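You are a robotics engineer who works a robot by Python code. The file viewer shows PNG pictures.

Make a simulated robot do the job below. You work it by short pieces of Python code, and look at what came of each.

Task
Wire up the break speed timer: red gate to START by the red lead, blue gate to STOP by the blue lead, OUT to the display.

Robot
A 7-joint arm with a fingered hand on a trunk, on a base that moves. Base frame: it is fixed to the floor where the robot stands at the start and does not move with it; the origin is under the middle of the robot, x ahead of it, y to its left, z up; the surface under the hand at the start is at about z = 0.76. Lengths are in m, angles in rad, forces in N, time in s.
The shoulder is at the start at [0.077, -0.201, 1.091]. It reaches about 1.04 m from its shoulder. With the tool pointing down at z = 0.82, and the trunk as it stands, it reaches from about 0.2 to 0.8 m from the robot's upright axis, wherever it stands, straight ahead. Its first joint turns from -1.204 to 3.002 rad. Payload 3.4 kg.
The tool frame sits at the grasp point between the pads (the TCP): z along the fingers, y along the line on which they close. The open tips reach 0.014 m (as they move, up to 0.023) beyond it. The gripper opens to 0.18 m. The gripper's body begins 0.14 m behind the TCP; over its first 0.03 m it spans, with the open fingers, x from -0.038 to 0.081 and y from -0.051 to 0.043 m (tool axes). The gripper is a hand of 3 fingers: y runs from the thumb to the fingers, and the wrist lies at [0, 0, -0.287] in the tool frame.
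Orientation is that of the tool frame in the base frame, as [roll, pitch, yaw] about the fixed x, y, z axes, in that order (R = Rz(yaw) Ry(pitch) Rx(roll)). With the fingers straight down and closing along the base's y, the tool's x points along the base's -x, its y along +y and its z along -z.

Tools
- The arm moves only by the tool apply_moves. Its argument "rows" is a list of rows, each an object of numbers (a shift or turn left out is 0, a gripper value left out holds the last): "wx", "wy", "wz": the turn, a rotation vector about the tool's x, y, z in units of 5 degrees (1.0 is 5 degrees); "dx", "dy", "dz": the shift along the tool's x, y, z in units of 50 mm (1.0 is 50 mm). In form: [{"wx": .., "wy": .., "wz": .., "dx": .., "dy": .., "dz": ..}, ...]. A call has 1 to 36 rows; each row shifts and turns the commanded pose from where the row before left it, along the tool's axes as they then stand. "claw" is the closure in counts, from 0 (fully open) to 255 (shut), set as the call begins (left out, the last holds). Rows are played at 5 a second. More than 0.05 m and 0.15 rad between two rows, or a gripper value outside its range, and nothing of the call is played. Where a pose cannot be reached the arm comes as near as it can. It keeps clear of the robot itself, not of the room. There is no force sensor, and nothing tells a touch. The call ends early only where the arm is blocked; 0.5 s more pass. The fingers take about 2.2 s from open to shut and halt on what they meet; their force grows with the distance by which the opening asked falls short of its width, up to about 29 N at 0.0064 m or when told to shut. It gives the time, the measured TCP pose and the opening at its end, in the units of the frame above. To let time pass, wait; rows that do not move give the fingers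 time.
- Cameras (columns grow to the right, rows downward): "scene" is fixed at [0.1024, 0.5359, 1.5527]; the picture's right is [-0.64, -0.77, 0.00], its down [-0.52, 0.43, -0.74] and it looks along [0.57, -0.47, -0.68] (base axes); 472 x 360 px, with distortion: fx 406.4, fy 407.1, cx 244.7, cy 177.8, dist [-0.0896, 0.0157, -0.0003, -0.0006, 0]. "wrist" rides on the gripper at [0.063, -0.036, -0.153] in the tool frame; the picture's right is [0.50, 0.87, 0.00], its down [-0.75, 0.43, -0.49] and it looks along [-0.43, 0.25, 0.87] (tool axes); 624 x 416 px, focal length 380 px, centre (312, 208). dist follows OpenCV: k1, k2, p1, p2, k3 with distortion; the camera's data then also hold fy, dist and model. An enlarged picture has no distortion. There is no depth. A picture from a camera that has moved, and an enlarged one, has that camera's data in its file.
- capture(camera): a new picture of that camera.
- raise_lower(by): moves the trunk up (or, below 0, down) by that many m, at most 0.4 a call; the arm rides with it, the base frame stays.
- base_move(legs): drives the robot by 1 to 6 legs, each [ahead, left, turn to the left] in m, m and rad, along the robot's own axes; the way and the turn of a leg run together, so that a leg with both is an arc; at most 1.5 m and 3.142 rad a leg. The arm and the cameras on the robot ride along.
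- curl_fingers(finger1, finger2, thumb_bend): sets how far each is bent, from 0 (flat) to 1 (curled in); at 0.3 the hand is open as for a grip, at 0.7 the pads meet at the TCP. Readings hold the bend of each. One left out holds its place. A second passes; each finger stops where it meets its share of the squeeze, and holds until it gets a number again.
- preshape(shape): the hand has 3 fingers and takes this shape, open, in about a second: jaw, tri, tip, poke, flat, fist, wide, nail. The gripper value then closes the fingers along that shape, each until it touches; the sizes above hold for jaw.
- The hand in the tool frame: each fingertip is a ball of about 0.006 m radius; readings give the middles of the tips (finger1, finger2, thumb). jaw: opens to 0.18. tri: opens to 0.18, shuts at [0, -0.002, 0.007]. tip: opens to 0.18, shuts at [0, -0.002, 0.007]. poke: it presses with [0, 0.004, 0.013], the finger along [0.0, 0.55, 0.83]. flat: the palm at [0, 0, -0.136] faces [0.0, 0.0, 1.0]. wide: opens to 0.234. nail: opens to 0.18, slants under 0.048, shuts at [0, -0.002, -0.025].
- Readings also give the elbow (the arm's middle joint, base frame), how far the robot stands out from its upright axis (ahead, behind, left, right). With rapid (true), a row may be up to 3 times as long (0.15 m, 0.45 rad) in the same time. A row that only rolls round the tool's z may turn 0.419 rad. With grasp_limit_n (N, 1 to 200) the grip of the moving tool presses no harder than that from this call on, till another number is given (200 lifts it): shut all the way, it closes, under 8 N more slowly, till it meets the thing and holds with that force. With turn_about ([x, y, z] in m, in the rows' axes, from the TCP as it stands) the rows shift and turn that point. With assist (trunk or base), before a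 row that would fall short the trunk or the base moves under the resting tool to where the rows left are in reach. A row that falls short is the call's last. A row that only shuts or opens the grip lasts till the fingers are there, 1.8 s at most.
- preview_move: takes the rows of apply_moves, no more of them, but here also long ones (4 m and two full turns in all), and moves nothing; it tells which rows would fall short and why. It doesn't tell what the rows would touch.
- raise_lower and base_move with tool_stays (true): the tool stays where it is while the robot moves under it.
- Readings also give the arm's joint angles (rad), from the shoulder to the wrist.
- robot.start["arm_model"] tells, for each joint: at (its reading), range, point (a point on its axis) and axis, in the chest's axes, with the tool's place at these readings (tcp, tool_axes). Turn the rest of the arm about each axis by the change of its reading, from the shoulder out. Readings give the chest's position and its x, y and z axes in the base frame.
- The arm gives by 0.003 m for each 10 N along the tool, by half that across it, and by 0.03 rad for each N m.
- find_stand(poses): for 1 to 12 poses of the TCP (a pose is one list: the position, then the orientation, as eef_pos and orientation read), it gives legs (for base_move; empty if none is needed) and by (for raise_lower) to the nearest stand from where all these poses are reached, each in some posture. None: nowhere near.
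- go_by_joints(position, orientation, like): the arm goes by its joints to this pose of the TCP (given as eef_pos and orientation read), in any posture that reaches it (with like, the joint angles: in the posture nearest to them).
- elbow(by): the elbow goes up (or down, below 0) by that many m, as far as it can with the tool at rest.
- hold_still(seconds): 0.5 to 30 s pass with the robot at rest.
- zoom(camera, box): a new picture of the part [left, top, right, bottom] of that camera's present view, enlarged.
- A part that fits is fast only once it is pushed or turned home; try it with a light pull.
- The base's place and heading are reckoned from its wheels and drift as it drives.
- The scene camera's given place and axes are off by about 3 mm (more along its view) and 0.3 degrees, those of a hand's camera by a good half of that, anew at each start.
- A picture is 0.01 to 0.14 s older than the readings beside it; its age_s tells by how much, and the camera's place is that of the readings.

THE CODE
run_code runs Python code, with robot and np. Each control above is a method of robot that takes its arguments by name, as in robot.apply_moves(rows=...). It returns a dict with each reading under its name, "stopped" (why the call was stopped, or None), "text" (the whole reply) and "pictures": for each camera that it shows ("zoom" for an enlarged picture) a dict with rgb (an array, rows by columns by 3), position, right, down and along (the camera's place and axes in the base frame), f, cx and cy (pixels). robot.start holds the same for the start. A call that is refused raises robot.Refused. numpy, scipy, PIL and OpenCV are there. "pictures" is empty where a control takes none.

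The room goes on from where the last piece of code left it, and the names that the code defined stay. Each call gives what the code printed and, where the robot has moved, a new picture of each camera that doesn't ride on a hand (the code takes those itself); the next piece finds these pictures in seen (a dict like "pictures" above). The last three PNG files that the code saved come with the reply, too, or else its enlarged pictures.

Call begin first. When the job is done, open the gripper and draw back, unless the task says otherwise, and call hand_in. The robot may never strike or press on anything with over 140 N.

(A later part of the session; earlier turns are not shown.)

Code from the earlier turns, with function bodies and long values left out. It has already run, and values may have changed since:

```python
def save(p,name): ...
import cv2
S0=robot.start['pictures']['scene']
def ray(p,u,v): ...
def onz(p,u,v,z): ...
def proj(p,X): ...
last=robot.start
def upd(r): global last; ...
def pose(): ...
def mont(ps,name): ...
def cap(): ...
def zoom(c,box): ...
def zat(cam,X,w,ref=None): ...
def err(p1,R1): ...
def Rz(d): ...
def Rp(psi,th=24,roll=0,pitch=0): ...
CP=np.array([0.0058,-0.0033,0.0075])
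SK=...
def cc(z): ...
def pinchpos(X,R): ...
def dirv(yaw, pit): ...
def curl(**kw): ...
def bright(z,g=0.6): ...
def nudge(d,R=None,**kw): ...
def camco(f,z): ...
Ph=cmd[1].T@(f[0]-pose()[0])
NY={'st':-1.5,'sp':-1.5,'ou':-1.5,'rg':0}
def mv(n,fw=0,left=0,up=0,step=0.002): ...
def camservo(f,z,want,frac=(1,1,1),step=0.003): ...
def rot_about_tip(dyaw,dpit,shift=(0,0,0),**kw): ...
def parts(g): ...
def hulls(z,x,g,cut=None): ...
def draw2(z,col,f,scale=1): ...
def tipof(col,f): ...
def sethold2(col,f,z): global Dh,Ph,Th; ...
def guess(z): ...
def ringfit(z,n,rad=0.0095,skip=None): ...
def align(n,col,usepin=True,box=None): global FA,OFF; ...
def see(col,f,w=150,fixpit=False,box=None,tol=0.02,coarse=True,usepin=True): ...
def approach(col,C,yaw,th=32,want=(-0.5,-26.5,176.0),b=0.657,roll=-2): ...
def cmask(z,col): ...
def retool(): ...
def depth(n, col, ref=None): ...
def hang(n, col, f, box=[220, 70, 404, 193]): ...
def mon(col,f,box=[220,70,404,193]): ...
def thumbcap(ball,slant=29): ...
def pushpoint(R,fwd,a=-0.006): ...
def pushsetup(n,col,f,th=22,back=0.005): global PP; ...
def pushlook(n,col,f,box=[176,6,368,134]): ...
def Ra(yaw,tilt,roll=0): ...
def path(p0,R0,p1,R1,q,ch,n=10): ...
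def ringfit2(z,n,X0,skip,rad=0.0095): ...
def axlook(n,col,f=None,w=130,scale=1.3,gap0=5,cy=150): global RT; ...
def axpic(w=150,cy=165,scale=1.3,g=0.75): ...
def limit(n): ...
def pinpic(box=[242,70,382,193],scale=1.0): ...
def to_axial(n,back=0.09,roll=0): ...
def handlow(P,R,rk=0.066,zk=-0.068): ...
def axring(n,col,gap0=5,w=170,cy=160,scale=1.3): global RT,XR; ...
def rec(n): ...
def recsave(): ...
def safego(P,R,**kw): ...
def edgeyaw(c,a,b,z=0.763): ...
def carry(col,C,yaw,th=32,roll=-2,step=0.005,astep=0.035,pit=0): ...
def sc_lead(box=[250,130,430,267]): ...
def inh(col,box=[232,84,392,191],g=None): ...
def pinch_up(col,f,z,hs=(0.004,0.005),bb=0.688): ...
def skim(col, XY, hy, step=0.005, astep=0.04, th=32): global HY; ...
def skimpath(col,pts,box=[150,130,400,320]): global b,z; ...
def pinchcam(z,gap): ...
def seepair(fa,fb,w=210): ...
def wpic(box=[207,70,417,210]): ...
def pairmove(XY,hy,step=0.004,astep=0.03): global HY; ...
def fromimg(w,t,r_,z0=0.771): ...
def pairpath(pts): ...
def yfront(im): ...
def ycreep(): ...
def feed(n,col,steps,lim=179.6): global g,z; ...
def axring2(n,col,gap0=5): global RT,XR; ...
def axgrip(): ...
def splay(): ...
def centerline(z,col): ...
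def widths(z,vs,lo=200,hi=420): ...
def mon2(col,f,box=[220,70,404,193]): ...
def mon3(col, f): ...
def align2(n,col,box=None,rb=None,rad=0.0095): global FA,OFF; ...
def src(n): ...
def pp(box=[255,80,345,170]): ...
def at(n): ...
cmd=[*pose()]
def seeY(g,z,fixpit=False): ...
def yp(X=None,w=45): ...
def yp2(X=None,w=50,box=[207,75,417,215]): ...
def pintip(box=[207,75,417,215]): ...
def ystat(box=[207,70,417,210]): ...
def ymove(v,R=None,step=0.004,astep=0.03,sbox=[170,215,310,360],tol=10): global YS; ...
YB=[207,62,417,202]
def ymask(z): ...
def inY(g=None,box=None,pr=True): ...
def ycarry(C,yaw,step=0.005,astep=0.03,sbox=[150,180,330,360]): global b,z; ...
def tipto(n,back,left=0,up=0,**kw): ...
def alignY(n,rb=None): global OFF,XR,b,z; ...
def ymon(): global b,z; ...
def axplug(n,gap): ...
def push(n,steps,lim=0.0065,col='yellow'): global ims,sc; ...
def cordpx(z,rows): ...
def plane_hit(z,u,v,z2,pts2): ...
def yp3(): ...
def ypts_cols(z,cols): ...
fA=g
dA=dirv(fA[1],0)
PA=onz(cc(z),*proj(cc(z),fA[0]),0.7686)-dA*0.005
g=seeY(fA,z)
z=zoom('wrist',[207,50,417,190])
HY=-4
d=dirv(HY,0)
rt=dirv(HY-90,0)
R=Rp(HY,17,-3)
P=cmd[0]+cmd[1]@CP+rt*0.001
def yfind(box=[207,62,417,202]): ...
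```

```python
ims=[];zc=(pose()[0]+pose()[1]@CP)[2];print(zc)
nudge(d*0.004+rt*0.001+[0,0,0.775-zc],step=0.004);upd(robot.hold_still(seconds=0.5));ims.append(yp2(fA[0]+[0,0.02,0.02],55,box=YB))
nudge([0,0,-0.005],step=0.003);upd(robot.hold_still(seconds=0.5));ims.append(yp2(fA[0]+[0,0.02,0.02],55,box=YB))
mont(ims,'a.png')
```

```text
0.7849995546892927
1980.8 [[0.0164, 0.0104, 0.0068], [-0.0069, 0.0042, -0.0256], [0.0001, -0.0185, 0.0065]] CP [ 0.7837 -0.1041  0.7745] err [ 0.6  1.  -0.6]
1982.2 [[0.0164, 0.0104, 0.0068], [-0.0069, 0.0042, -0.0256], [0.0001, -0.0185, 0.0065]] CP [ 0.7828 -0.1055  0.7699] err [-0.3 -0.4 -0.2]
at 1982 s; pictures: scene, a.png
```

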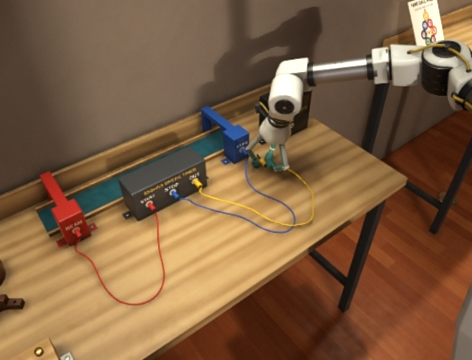

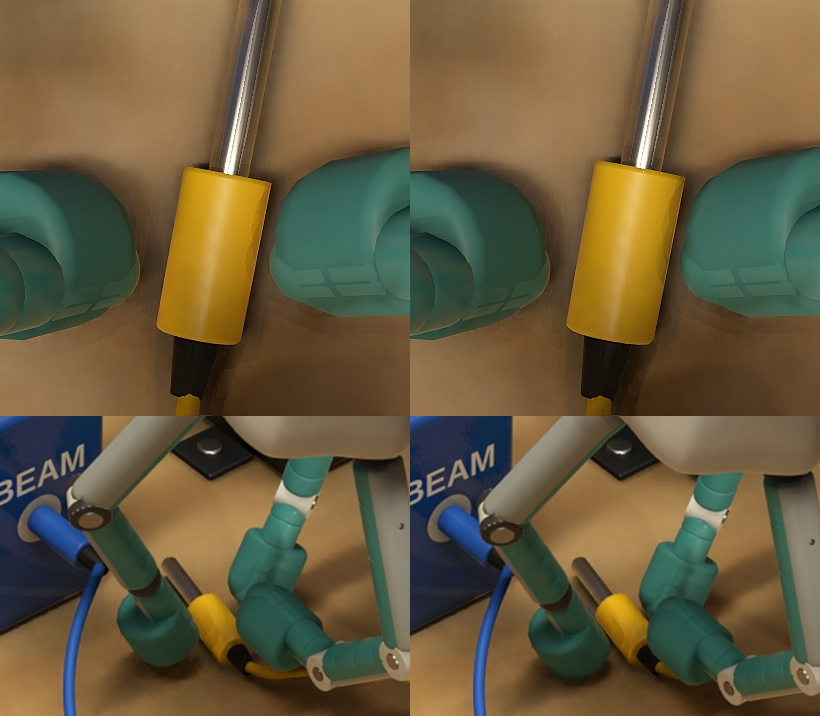

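```python
nudge(rt*0.0012,step=0.002);curl(finger1=0.682,thumb_bend=0.682);upd(robot.hold_still(seconds=0.6))
nudge([0,0,0.002],step=0.002);upd(robot.hold_still(seconds=0.5))
z=zoom('wrist',YB);w=cc(z);Cm=np.c_[w['right'],w['down'],w['along']]
b,z=inY((np.array(w['position'])+Cm@np.array([0.8,-26,175])/1000,HY-7,0));ims=[np.pad(draw2(z,'yellow',b)[:,110:520],((0,310),(0,0),(0,0)))]
zc=(cmd[0]+cmd[1]@Ph)[2]
for C,yw in (((0.765,-0.112,zc+0.001),b[1]),((0.752,-0.15,zc+0.001),-8)):
    ok,im=ycarry(C,yw,step=0.005,sbox=[190,90,370,270]);ims.append(im)
    if not ok: break
mont(ims,'a.png')
```

```text
bend [0.66, 0.74, 0.68] tips [[0.0118, 0.0078, 0.0082], [-0.0069, 0.0042, -0.0256], [-0.0001, -0.0119, 0.008]] gap 0.011
1985.8 cam [  0.7 -26.3 175.3] yaw -9.2 pit 0.5 at [ 0.7867 -0.1086  0.7728] gap 10.7
1987.7 cam [  0.7 -26.3 175.4] yaw -9.1 pit 0.6 at [ 0.7665 -0.1129  0.7731] gap 10.7
1990.3 cam [  0.7 -26.3 175.4] yaw -7.9 pit 0.5 at [ 0.7531 -0.1506  0.7738] gap 10.7
at 1990 s; pictures: scene, a.png
```

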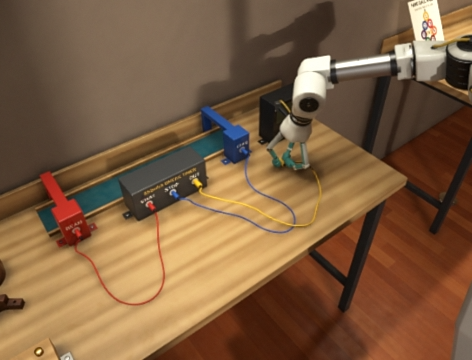

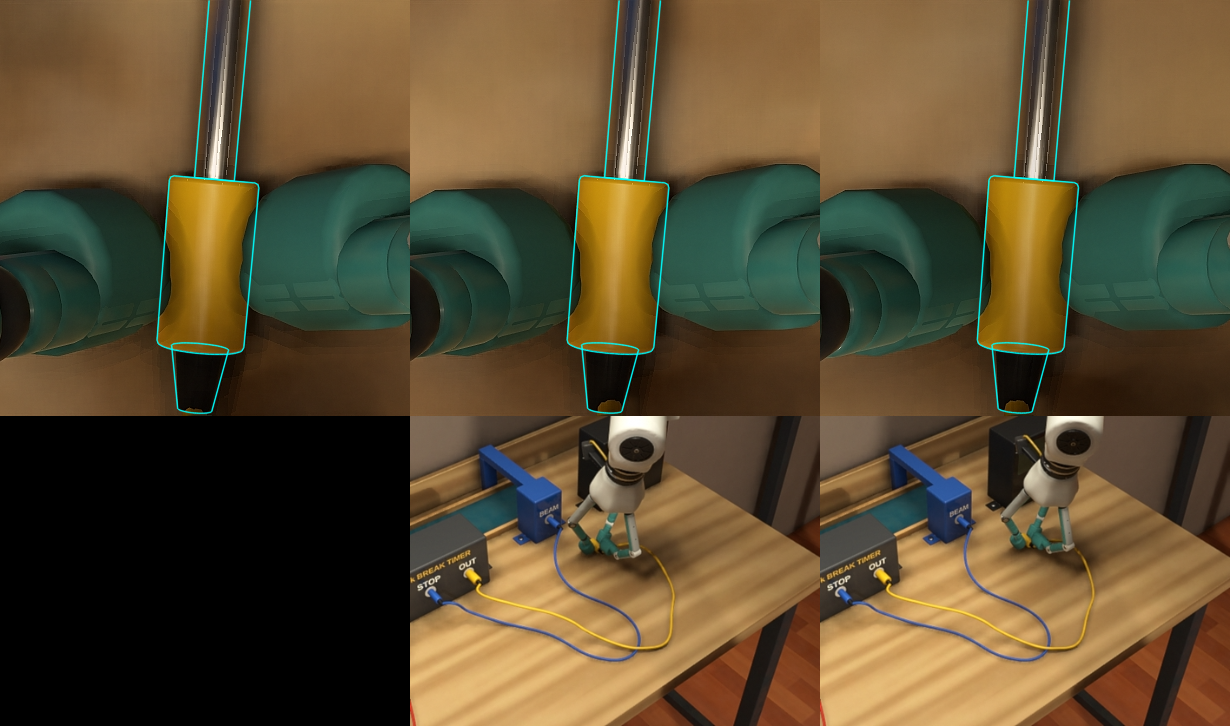

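```python
YB=[202,48,422,195];ims=[]
for C,yw in (((0.752,-0.205,zc+0.001),-5),((0.755,-0.262,zc+0.001),-2),((0.779,-0.272,zc+0.001),-1.5),((0.757,-0.266,zc+0.001),-1.5)):
    ok,im=ycarry(C,yw,step=0.006,sbox=[190,80,370,260]);ims.append(im)
    if not ok: break
mont(ims,'a.png')
```

```text
1993.3 cam [  0.7 -26.4 176. ] yaw -4.3 pit 2.1 at [ 0.7519 -0.2059  0.7737] gap 10.7
1996.2 cam [  0.7 -26.4 175.9] yaw -2.0 pit 1.7 at [ 0.7542 -0.262   0.7746] gap 10.7
1998.1 cam [  0.7 -26.4 175.6] yaw -1.6 pit 0.2 at [ 0.7798 -0.2732  0.7747] gap 10.7
2000.0 cam [  0.7 -26.4 175.7] yaw -0.7 pit 0.9 at [ 0.7567 -0.2672  0.7742] gap 10.7
at 2000 s; pictures: scene, a.png
```

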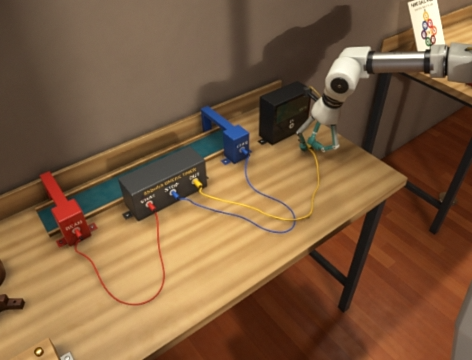

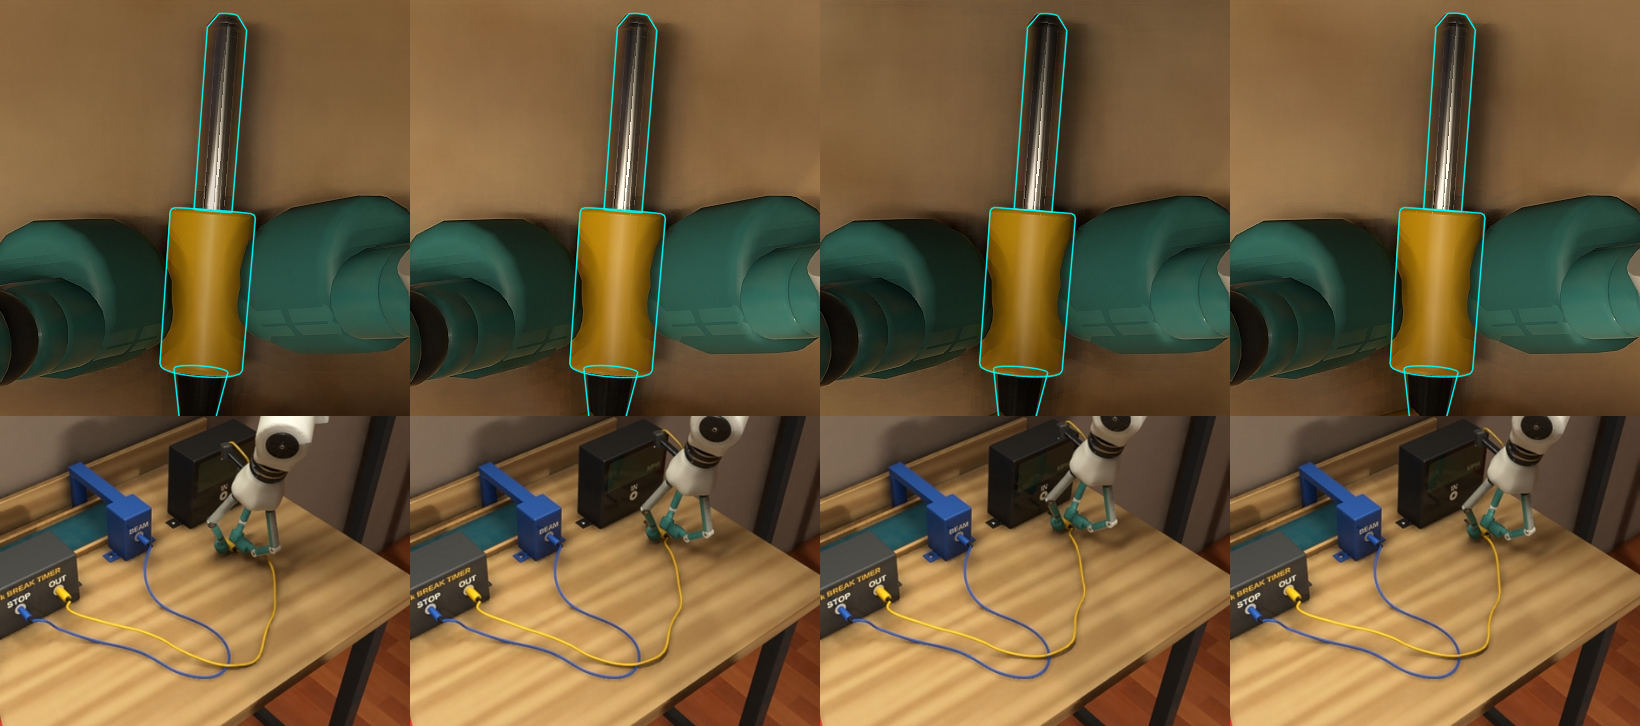

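```python
ims=[];n='di'
for C,yw in (((0.759,-0.266,0.785),-1.5),((0.765,-0.267,0.803),-1.5)):
    ok,im=ycarry(C,yw,step=0.004,sbox=[190,80,370,260]);ims.append(im)
    if not ok: break
mont(ims,'a.png');save(cap(),'b.png')
```

```text
2001.8 cam [  0.6 -26.5 175.9] yaw -1.3 pit 0.4 at [ 0.7601 -0.2674  0.787 ] gap 10.7
2003.7 cam [  0.7 -26.4 175.8] yaw -1.3 pit 0.6 at [ 0.7642 -0.2692  0.8024] gap 10.7
at 2004 s; pictures: scene, a.png, b.png
```

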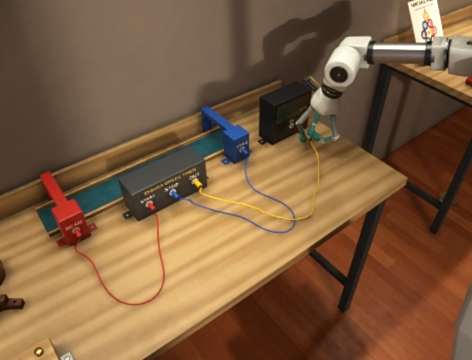

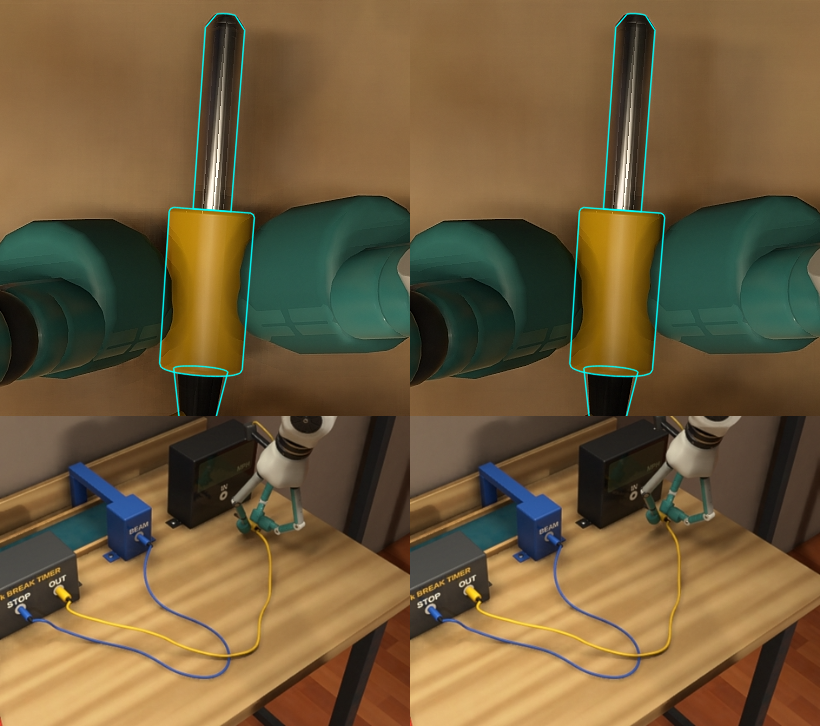

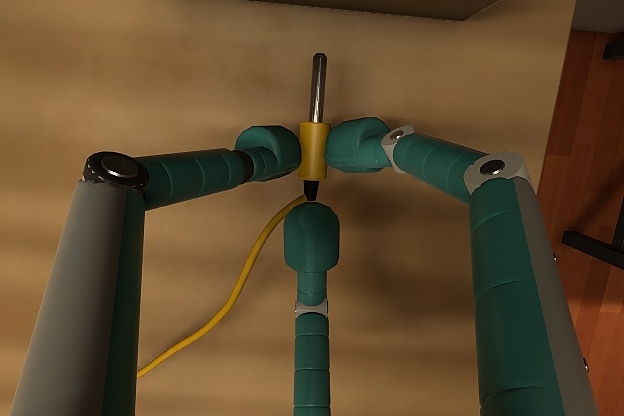

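```python
rot_about_tip(0,8);upd(robot.hold_still(seconds=0.5));b,z=inY()
tipto(n,0.012,step=0.004);upd(robot.hold_still(seconds=0.5))
YR=[268,8,372,77];im=alignY(n);mont([im,draw2(z,'yellow',b)[:,110:520]],'a.png');save(zat('scene',SK[n]-[0.02,0,0.003],50),'b.png')
```

```text
2005.7 cam [  0.6 -26.4 175.7] yaw -1.4 pit 8.2 at [ 0.7645 -0.2679  0.7971] gap 10.7
at [ 0.7681 -0.2646  0.805 ] err mm [-0.3  1.4  0.4] deg [ 0.08  0.21 -0.25] w 0.0075
2007.5 tip-ring [-12.1   1.2  -0. ] by ellipse [-12.8   1.2   1.1] dyaw 0.1 pit 8.5 cam [  0.6 -26.4 175.9] ring [ 0.8353 -0.27    0.8077] 0.17 True
at 2008 s; pictures: scene, a.png, b.png
```

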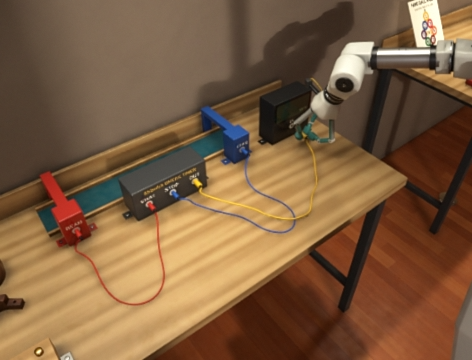

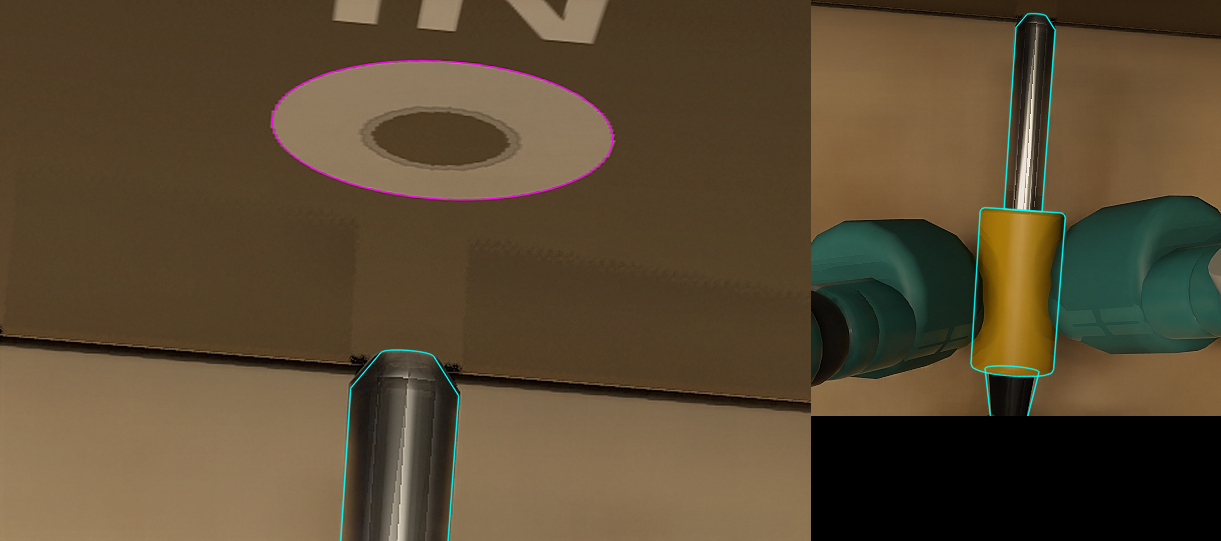

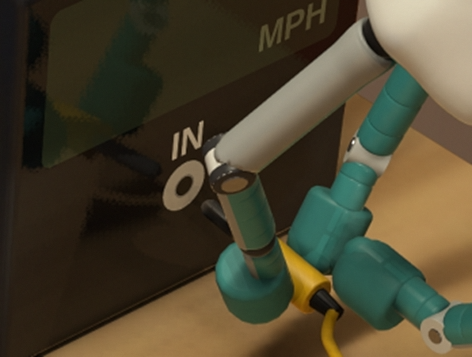

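```python
SK[n]=np.array([0.8353,-0.27,0.808])
mv(n,8.5,-1.2,0.3,step=0.003)
YR=[268,18,372,87];im=alignY(n);mont([im,draw2(z,'yellow',b)[:,110:520]],'a.png');save(zat('scene',SK[n]-[0.02,0,0.003],40),'b.png')
```

```text
2009.0 tip-ring [-3.7  0.3  1.8] by ellipse [-4.1  0.4  2.3] dyaw 0.1 pit 9.1 cam [  0.6 -26.4 175.6] ring [ 0.8359 -0.2709  0.8082] 0.23 True
at 2009 s; pictures: scene, a.png, b.png
```

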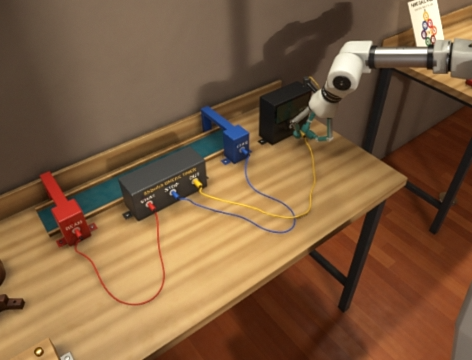

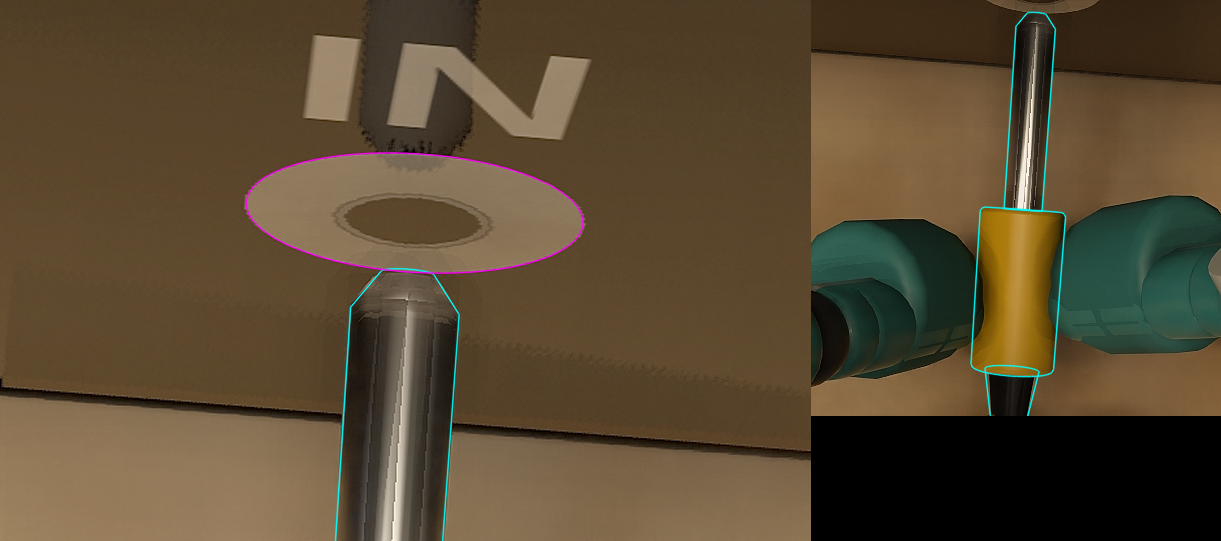

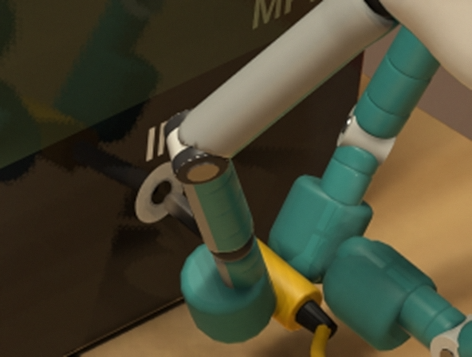

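```python
def ymon():
    global b,z
    b,z=inY();zr=zoom('wrist',[243,30,393,130]);print('    err',np.round(Rz(NY[n]).T@err(*cmd)[0]*1000,1),last['fingertips'][0],last['fingertips'][2])
    return np.vstack([bright(zr,0.7)[:,110:520],draw2(z,'yellow',b)[:,110:520]])
ims=[]
for s in [(3.2,-0.2,0),(2,0,0.1),(2,0,0.3)]:
    mv(n,*s);ims.append(ymon())
    if camco(b,z)[1]>-25.3: break
mont(ims,'a.png')
```

```text
2010.2 cam [  0.6 -26.4 175.8] yaw -1.4 pit 8.6 at [ 0.7931 -0.2681  0.8012] gap 10.7
    err [0.5 1.3 0.3] [0.0118, 0.0078, 0.0082] [0.0002, -0.0117, 0.0075]
2011.4 cam [  0.6 -26.4 175.4] yaw -1.4 pit 8.3 at [ 0.7952 -0.2689  0.8024] gap 10.7
    err [-0.5  0.9 -0.5] [0.0118, 0.0078, 0.0082] [0.0002, -0.0117, 0.0075]
2012.5 cam [  0.6 -26.5 175.5] yaw -1.2 pit 9.1 at [ 0.7981 -0.2685  0.8022] gap 10.7
    err [-0.2  0.7 -0.1] [0.0118, 0.0078, 0.0082] [0.0002, -0.0117, 0.0075]
at 2012 s; pictures: scene, a.png
```

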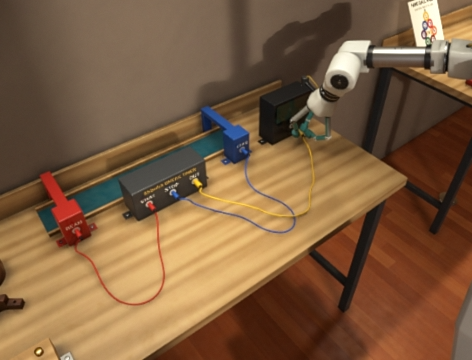

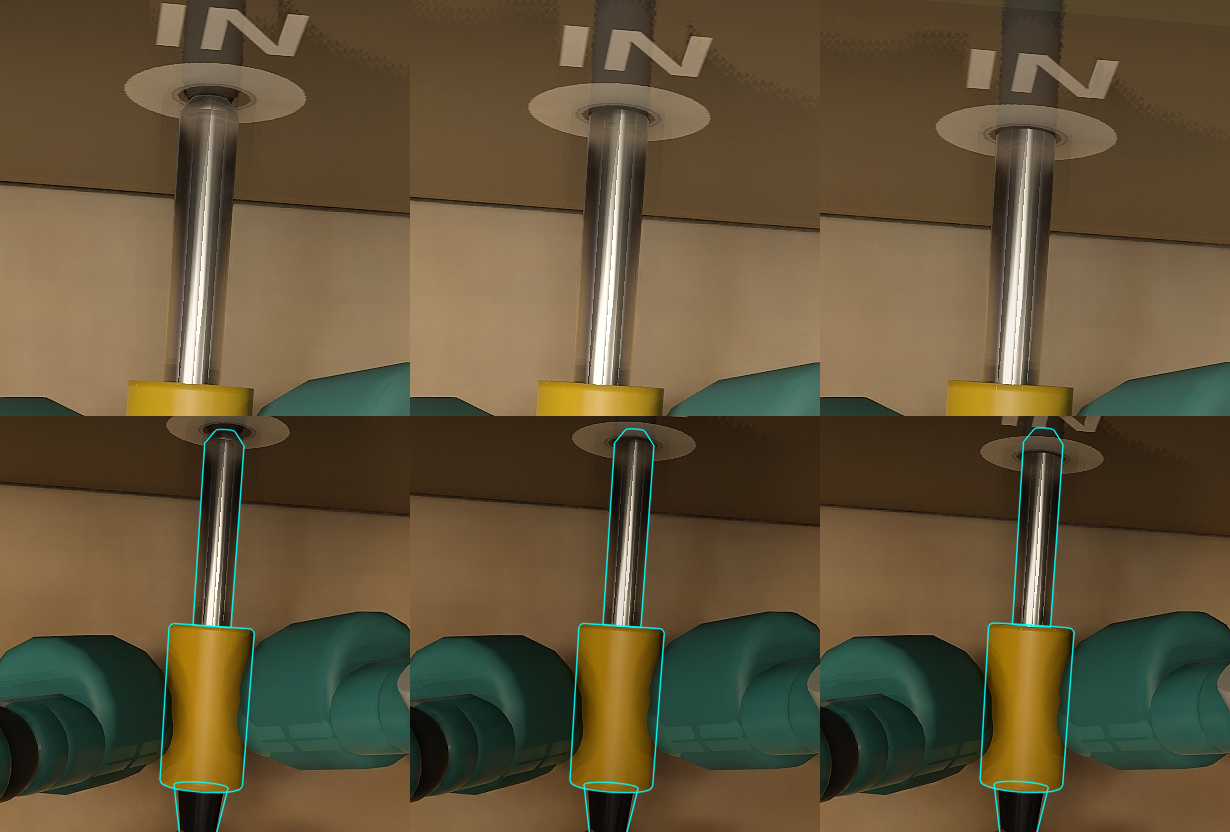

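```python
ims=[]
rot_about_tip(0,-4,shift=dirv(NY[n],0)*0.001+[0,0,0.0003]);upd(robot.hold_still(seconds=0.5));ims.append(ymon())
for s in [(1.2,0,1.7),(1.5,0,1.5)]:
    mv(n,*s);ims.append(ymon())
    if camco(b,z)[1]>-25: break
mont(ims,'a.png')
```

```text
2014.0 cam [  0.6 -26.4 175.6] yaw -1.1 pit 4.5 at [ 0.7973 -0.2677  0.8057] gap 10.7
    err [0.2 1.8 0.2] [0.0118, 0.0078, 0.0082] [0.0002, -0.0117, 0.0075]
2015.3 cam [  0.6 -26.4 176. ] yaw -1.1 pit 2.3 at [ 0.7986 -0.2695  0.8057] gap 10.7
    err [-0.5  0.4  0.4] [0.0118, 0.0078, 0.0082] [0.0002, -0.0117, 0.0075]
2016.6 cam [  0.7 -26.4 175.4] yaw -1.1 pit 5.5 at [ 0.8007 -0.2701  0.8098] gap 10.7
    err [1.3 1.8 0.5] [0.0118, 0.0078, 0.0082] [0.0002, -0.0117, 0.0075]
at 2017 s; pictures: scene, a.png
```

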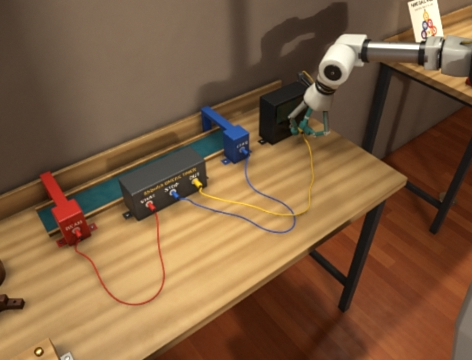

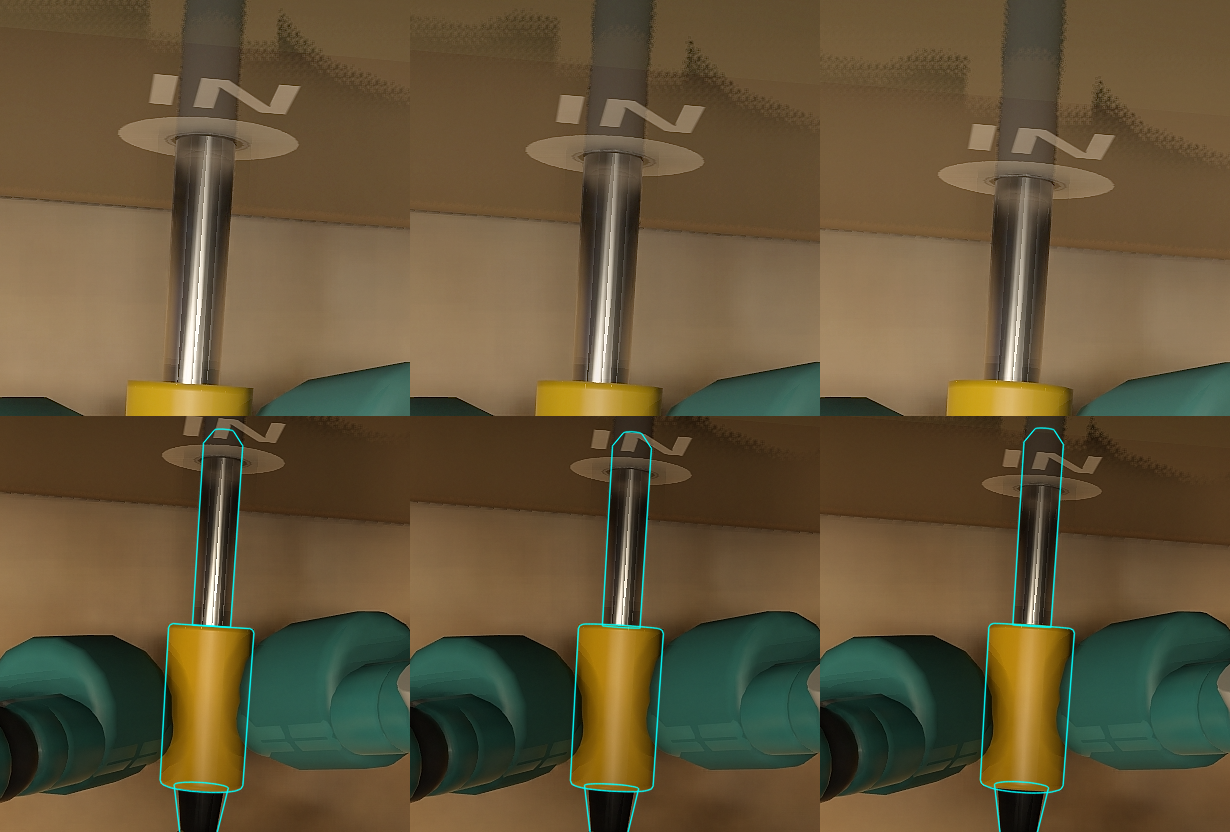

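```python
ims=[]
for s in [(1.5,0,0.7),(1.5,0,0.3),(1.2,0,0),(1.2,0,0)]:
    mv(n,*s);ims.append(ymon())
    if camco(b,z)[1]>-25.2: break
mont(ims,'a.png');save(zat('scene',SK[n]-[0.02,0,-0.02],60),'b.png')
```

```text
2017.7 cam [  0.7 -26.2 175.3] yaw -1.1 pit 6.4 at [ 0.8021 -0.2682  0.8101] gap 10.7
    err [1.  1.3 0.3] [0.0118, 0.0078, 0.0082] [0.0002, -0.0117, 0.0075]
2018.8 cam [  0.6 -25.4 175.6] yaw -0.7 pit 5.8 at [ 0.8027 -0.2692  0.8102] gap 9.5
    err [0.  1.1 0.9] [0.0118, 0.0068, 0.0076] [-0.0003, -0.011, 0.0075]
2020.0 cam [  0.6 -25.1 175.5] yaw -1.3 pit 5.4 at [ 0.8038 -0.2685  0.81  ] gap 9.5
    err [-0.3  1.2 -0.1] [0.0118, 0.0068, 0.0076] [-0.0003, -0.011, 0.0075]
at 2020 s; pictures: scene, a.png, b.png
```

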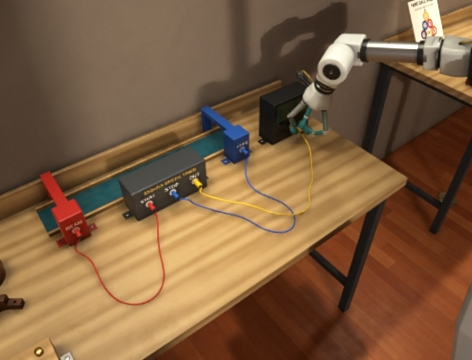

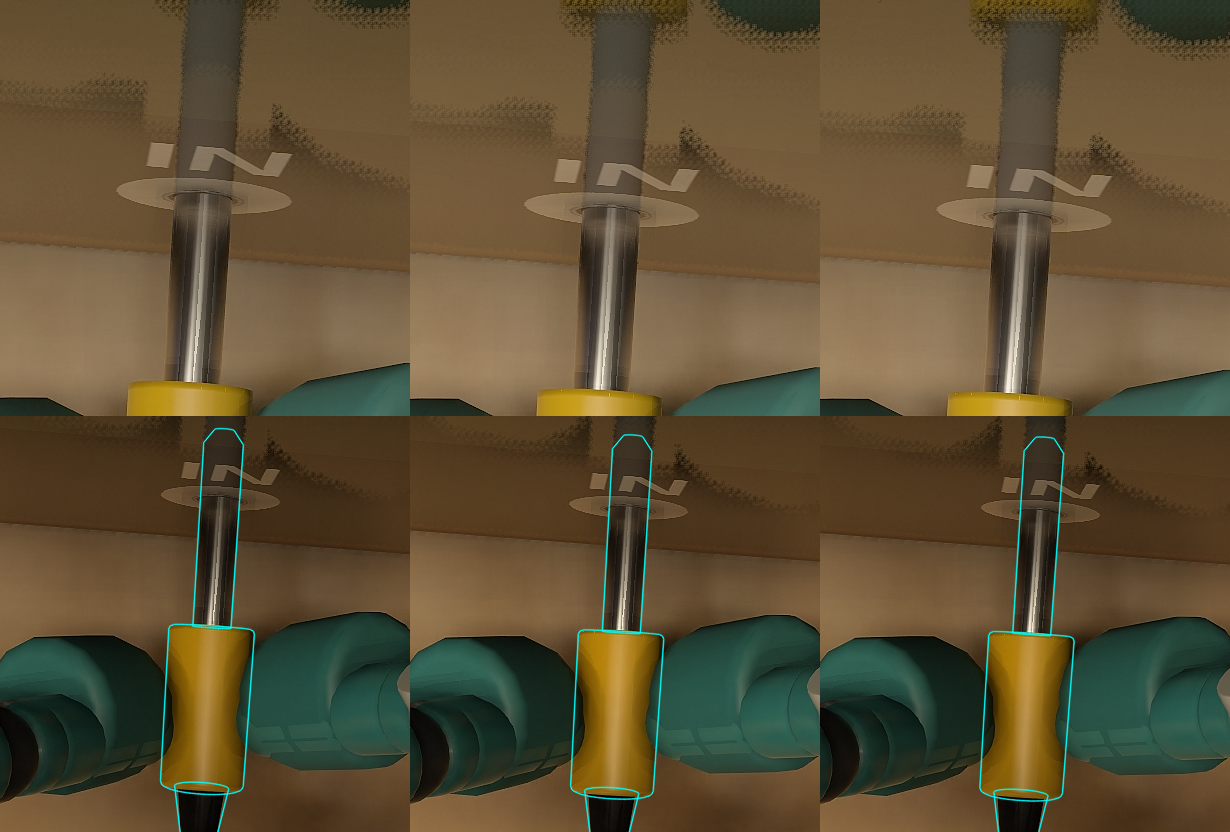

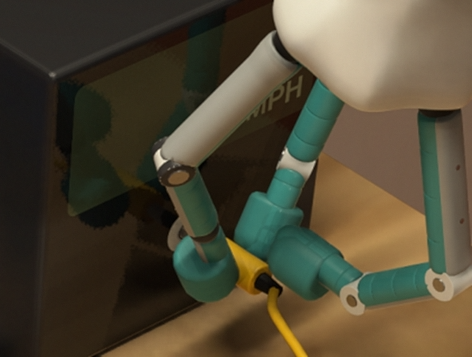

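```python
ims=[]
mv(n,1.5,0,0.6);ims.append(ymon())
mv(n,-1.3,0,-0.3);curl(finger1=0.64,thumb_bend=0.648);upd(robot.hold_still(seconds=0.7));ims.append(ymon())
mv(n,-4,0,16,step=0.004);mv(n,-45,0,45,step=0.01)
mont(ims,'a.png');mont([zat('scene',SK[n]-[0.03,0,0.003],50),zoom('wrist',[222,0,402,120])],'b.png')
```

```text
2021.1 cam [  0.5 -24.1 176. ] yaw -0.6 pit 5.7 at [ 0.8034 -0.2684  0.8109] gap 9.1
    err [-0.9  1.3 -0.7] [0.0106, 0.0071, 0.0074] [-0.0003, -0.011, 0.0075]
bend [0.64, 0.74, 0.64] tips [[0.0176, 0.0103, 0.0074], [-0.0069, 0.0042, -0.0256], [0.0005, -0.0196, 0.0068]] gap 0.0224
2023.9 cam [ -0.2 -24.6 178. ] yaw -1.1 pit 3.8 at [ 0.8032 -0.2682  0.8089] gap 22.4
    err [-0.3  0.4  0.4] [0.0176, 0.0103, 0.0074] [0.0005, -0.0196, 0.0068]
at 2028 s; pictures: scene, a.png, b.png
```

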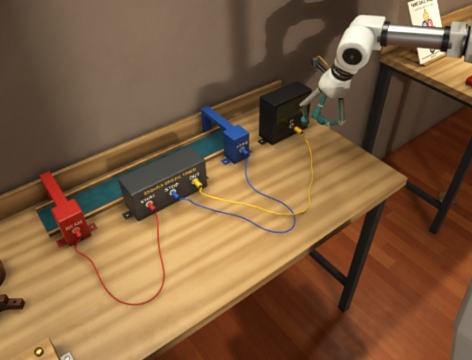

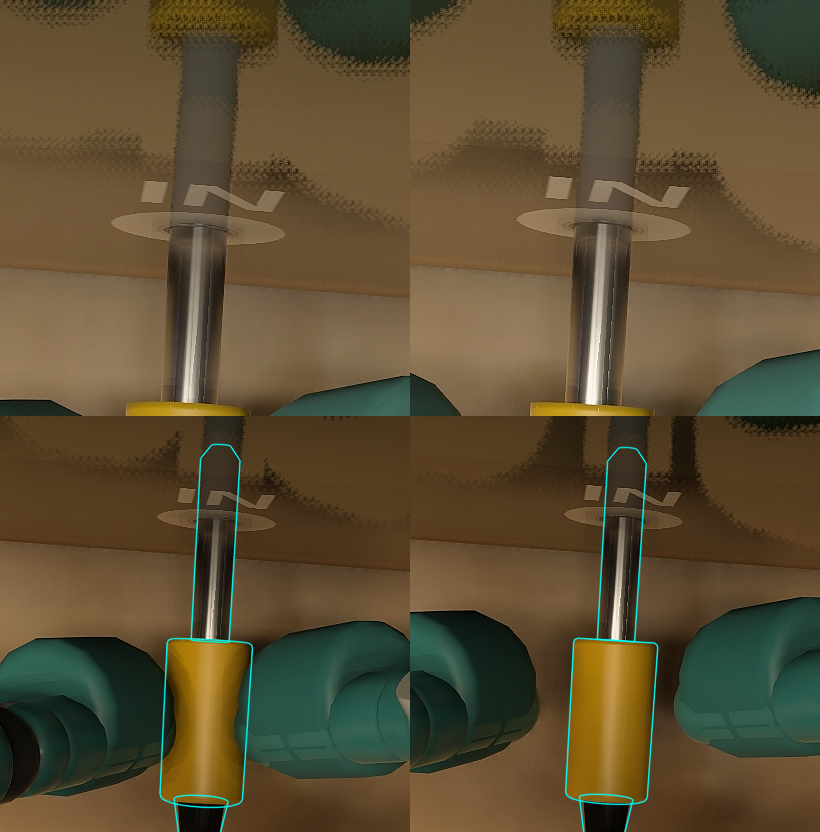

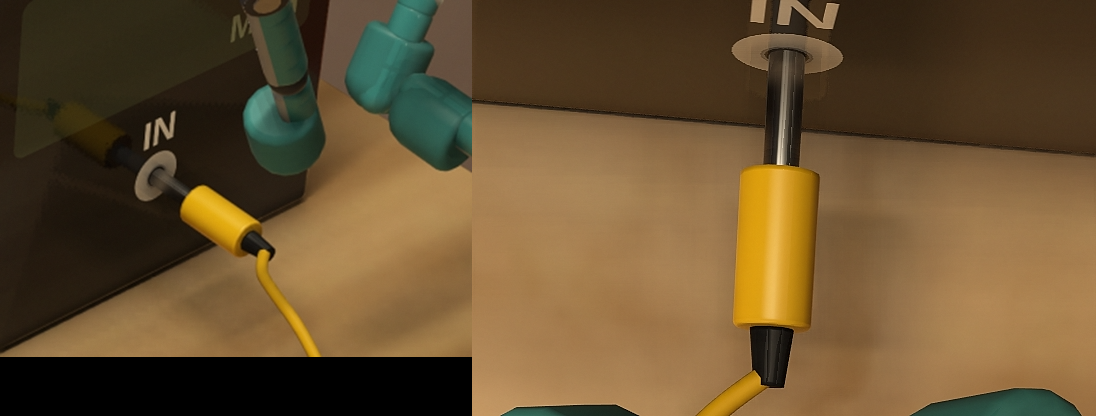

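```python
for uv in [(380,57),(395,28),(471,100),(405,183)]: print(uv,np.round(onz(S0,*uv,0.76),2))
for uv in [(364,148),(440,232),(345,308)]: print('floor',uv,np.round(onz(S0,*uv,0.0),2))
R=Rp(0,8,-2);P=np.array([0.62,-0.27,1.0]);safego(P,R,step=0.025,astep=0.08)
R=Rp(-10,0,-14);P=np.array([0.50,-0.36,1.05]);safego(P,R,step=0.025,astep=0.08);upd(robot.hold_still(seconds=0.5))
c=cap();im=bright(c,0.7).copy()
for (x,y) in [(0.32,-0.58),(0.0,-0.58),(-0.28,-0.58),(0.32,-0.2)]:
    u,v=proj(cc(c),[x,y,0]);cv2.circle(im,(int(u),int(v)),4,(255,0,255),-1);print(x,y,round(u),round(v))
save(dict(rgb=im),'a.png')
```

```text
(380, 57) [ 0.99 -0.97  0.76]
(395, 28) [ 1.14 -1.3   0.76]
(471, 100) [ 0.56 -0.95  0.76]
(405, 183) [ 0.46 -0.36  0.76]
floor (364, 148) [ 1.15 -1.28  0.  ]
floor (440, 232) [ 0.47 -1.04  0.  ]
floor (345, 308) [ 0.51 -0.35 -0.  ]
at [ 0.618  -0.2702  0.9995] err mm [-2.  -0.2 -0.5] deg [-0.08 -0.46  0.19] w 0.019
at [ 0.4995 -0.3616  1.0503] err mm [-0.5 -1.6  0.3] deg [-0.15 -0.01 -0.06] w 0.019
0.32 -0.58 306 71
0.0 -0.58 323 164
-0.28 -0.58 334 227
0.32 -0.2 185 101
at 2033 s; pictures: scene, a.png
```

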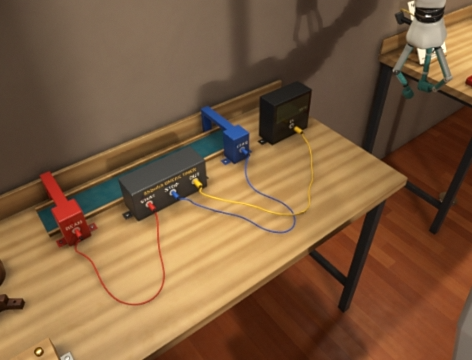

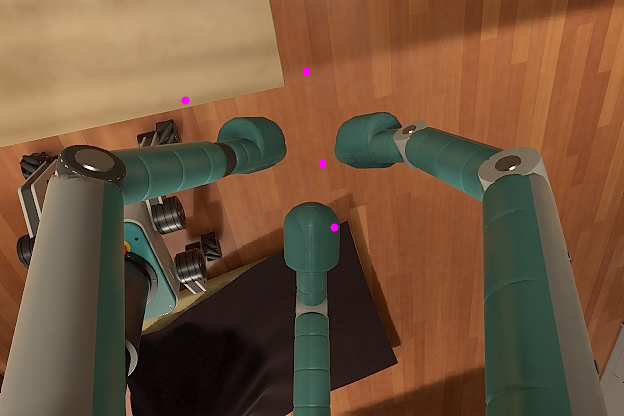

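```python
C1=c
R=Rp(-10,-12,-6);P=np.array([0.42,-0.52,1.12])
r=safego(P,R,step=0.025,astep=0.08);upd(robot.hold_still(seconds=0.5))
C2=cap();im=bright(C2,0.7).copy()
for (x,y) in [(0.32,-0.58),(0.0,-0.58),(-0.28,-0.58),(-0.28,-0.2)]:
    u,v=proj(cc(C2),[x,y,0]);cv2.circle(im,(int(u),int(v)),3,(255,0,255),-1);print(x,y,round(u),round(v))
save(dict(rgb=cv2.resize(im,None,fx=1.6,fy=1.6)),'a.png');print(last['text'])
```

```text
NOT IN REACH would fall short: row 3, 4 (row 3: joint 1, 3, 6 at its end (1 is at the shoulder); short by 0.024 m and 0.035 rad; another posture of the arm reaches the last pose; with assist the robot looks for a place from which the rows are in reach)
fingertips at the last pose, as now bent (base frame): [[0.4
0.32 -0.58 307 71
0.0 -0.58 323 164
-0.28 -0.58 334 227
-0.28 -0.2 240 255
time_s: 2033.6
eef_pos: [0.4996, -0.3615, 1.0504]
orientation: [2.927, -0.123, -0.686]
width: 0.019
shape: fingers
bend: [0.64, 0.74, 0.64]
fingertips: [[0.0176, 0.0103, 0.0074], [-0.0069, 0.0042, -0.0256], [0.0005, -0.0196, 0.0068]]
joint angles: [2.435, 1.159, -1.932, 1.698, -1.466, 1.993, -0.426]
elbow: [0.2263, -0.4809, 1.2415]
trunk travel left (down, up): [-0.238, 0.305]
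robot x, y, heading: [0.0299, 0.0624, -0.014]
stands out: [0.582, 0.287, 0.256, 0.624]
chest position: [0.0738, 0.0538, 1.1327]
chest axes: [[0.99, -0.0123, -0.1406], [0.0132, 0.9999, 0.0055], [0.1406, -0.0073, 0.99]]
at 2034 s; pictures: scene, a.png
```

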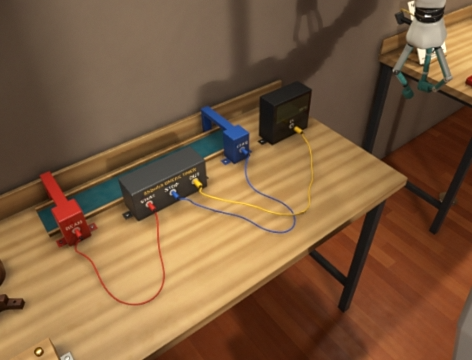

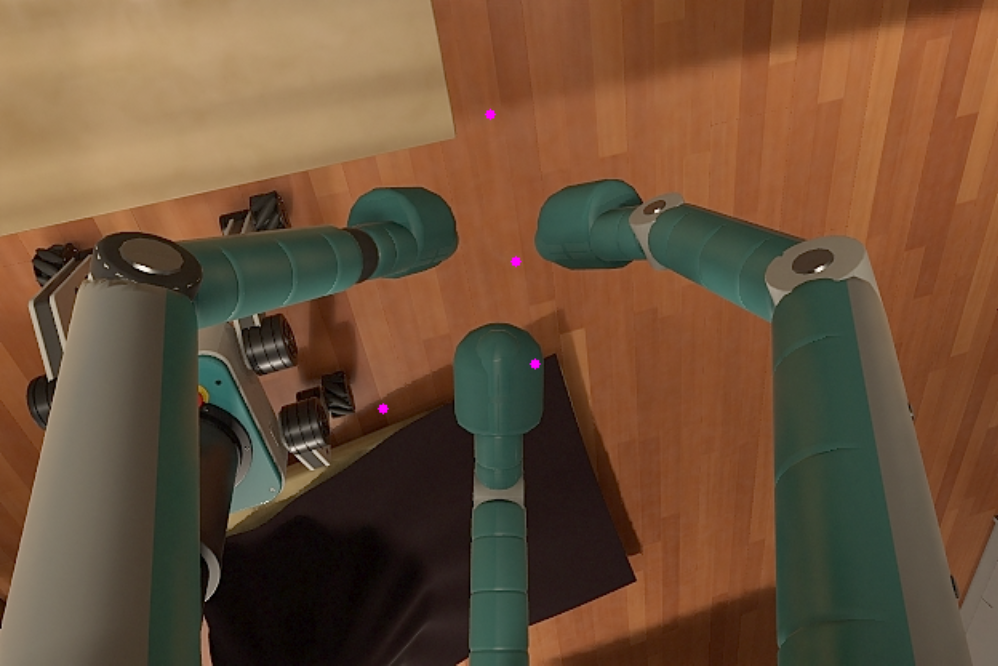

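```python
C1=C2
for P,R in (([0.52,-0.16,1.07],Rp(8,0,-26)),([0.55,-0.2,1.07],Rp(0,0,-22)),([0.58,-0.25,1.1],Rp(0,0,-18))):
    if safego(np.array(P),R,step=0.025,astep=0.08) is not None: break
upd(robot.hold_still(seconds=0.5));C2=cap();im=bright(C2,0.7).copy()
for (x,y) in [(0.32,-0.58),(0.0,-0.58),(-0.28,-0.58),(-0.28,-0.2)]:
    u,v=proj(cc(C2),[x,y,0]);cv2.circle(im,(int(u),int(v)),3,(255,0,255),-1);print(x,y,round(u),round(v))
save(dict(rgb=cv2.resize(im,None,fx=1.6,fy=1.6)),'a.png')
```

```text
at [ 0.5195 -0.158   1.0713] err mm [-0.5  2.   1.3] deg [-0.19  0.13 -0.05] w 0.019
0.32 -0.58 276 104
0.0 -0.58 269 190
-0.28 -0.58 264 252
-0.28 -0.2 165 268
at 2036 s; pictures: scene, a.png
```

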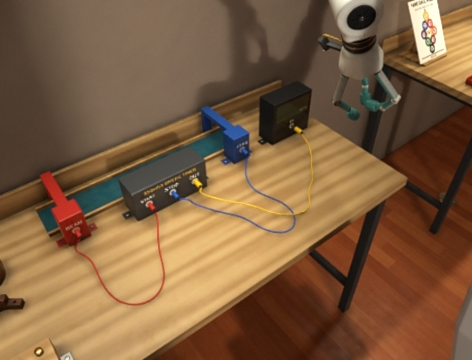

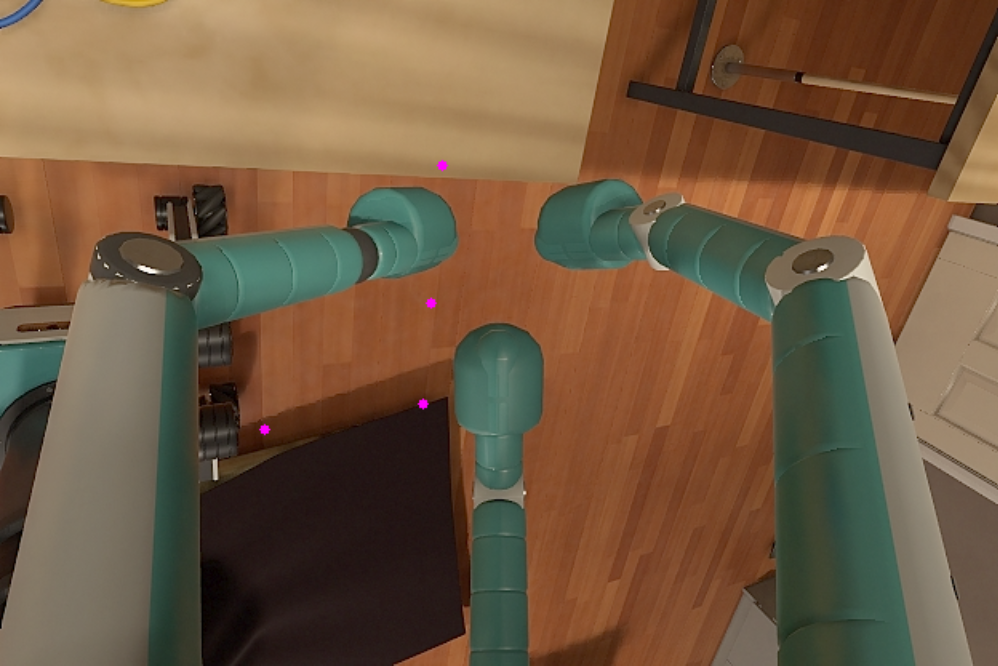

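```python
def tri2(c1,p1,c2,p2):
    A=np.zeros((3,3));bb=np.zeros(3)
    for c_,p in ((c1,p1),(c2,p2)):
        o,dd=ray(cc(c_),p[0]/1.6,p[1]/1.6);dd=dd/np.linalg.norm(dd);M=np.eye(3)-np.outer(dd,dd);A+=M;bb+=M@o
    return np.linalg.solve(A,bb)
print(tri2(C1,(555,353),C2,(447,397)),tri2(C1,(636,581),C2,(465,634)),tri2(C1,(410,421),C2,(320,436)))
for p in [(555,353),(410,421),(300,470)]: print(onz(cc(C1),p[0]/1.6,p[1]/1.6,0.0))
print('wheel',onz(cc(C1),340/1.6,412/1.6,0.04))
```

```text
[-0.2337 -0.6227  0.0493] [-1.1718 -0.7699  0.0525] [-0.1231 -0.2693  0.2769]
[-0.2662 -0.6346  0.    ]
[-0.3382 -0.249   0.    ]
[-0.3846  0.0379  0.    ]
wheel [-0.2263 -0.1097  0.04  ]
at 2036 s; pictures: none, as the robot has not moved
```

```python
safego(np.array([0.60,-0.02,1.02]),Rp(5,15,-2),step=0.025,astep=0.08)
r=upd(robot.base_move(legs=[[0.055,0,0],[0,-0.34,0]]));print(r['stopped'],[l for l in r['text'].split('\n') if 'robot x' in l or 'bump' in l or 'short' in l])
for i in range(6):
    upd(robot.hold_still(seconds=1.5));print(pose()[0],last['chest position'])
cmd=[*pose()];print(last['text']);save(cap(),'a.png')
```

```text
at [ 0.6024 -0.019   1.0223] err mm [2.4 1.  2.3] deg [0.19 0.09 0.11] w 0.019
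None ['robot x, y, heading: [0.0812, -0.2832, -0.016]']
[ 0.652  -0.3575  1.0209] [0.1274, -0.2817, 1.129]
[ 0.6523 -0.361   1.0219] [0.1282, -0.2861, 1.1284]
[ 0.6524 -0.3607  1.022 ] [0.1282, -0.2858, 1.1284]
[ 0.6524 -0.3608  1.022 ] [0.1282, -0.2858, 1.1284]
[ 0.6524 -0.3608  1.022 ] [0.1282, -0.2857, 1.1284]
[ 0.6524 -0.3608  1.022 ] [0.1282, -0.2857, 1.1284]
time_s: 2051.4
eef_pos: [0.6524, -0.3608, 1.022]
orientation: [-3.035, -0.24, -0.446]
width: 0.019
shape: fingers
bend: [0.64, 0.74, 0.64]
fingertips: [[0.0176, 0.0103, 0.0074], [-0.0069, 0.0042, -0.0256], [0.0005, -0.0196, 0.0068]]
joint angles: [2.33, 0.592, -1.899, 1.719, -1.304, 1.412, -0.098]
elbow: [0.4184, -0.6751, 1.3128]
trunk travel left (down, up): [-0.235, 0.307]
robot x, y, heading: [0.0809, -0.2803, -0.017]
stands out: [0.623, 0.28, 0.268, 0.474]
chest position: [0.1282, -0.2857, 1.1284]
chest axes: [[0.9891, -0.0169, -0.146], [0.0176, 0.9998, 0.0035], [0.1459, -0.006, 0.9893]]
at 2051 s; pictures: scene, a.png
```

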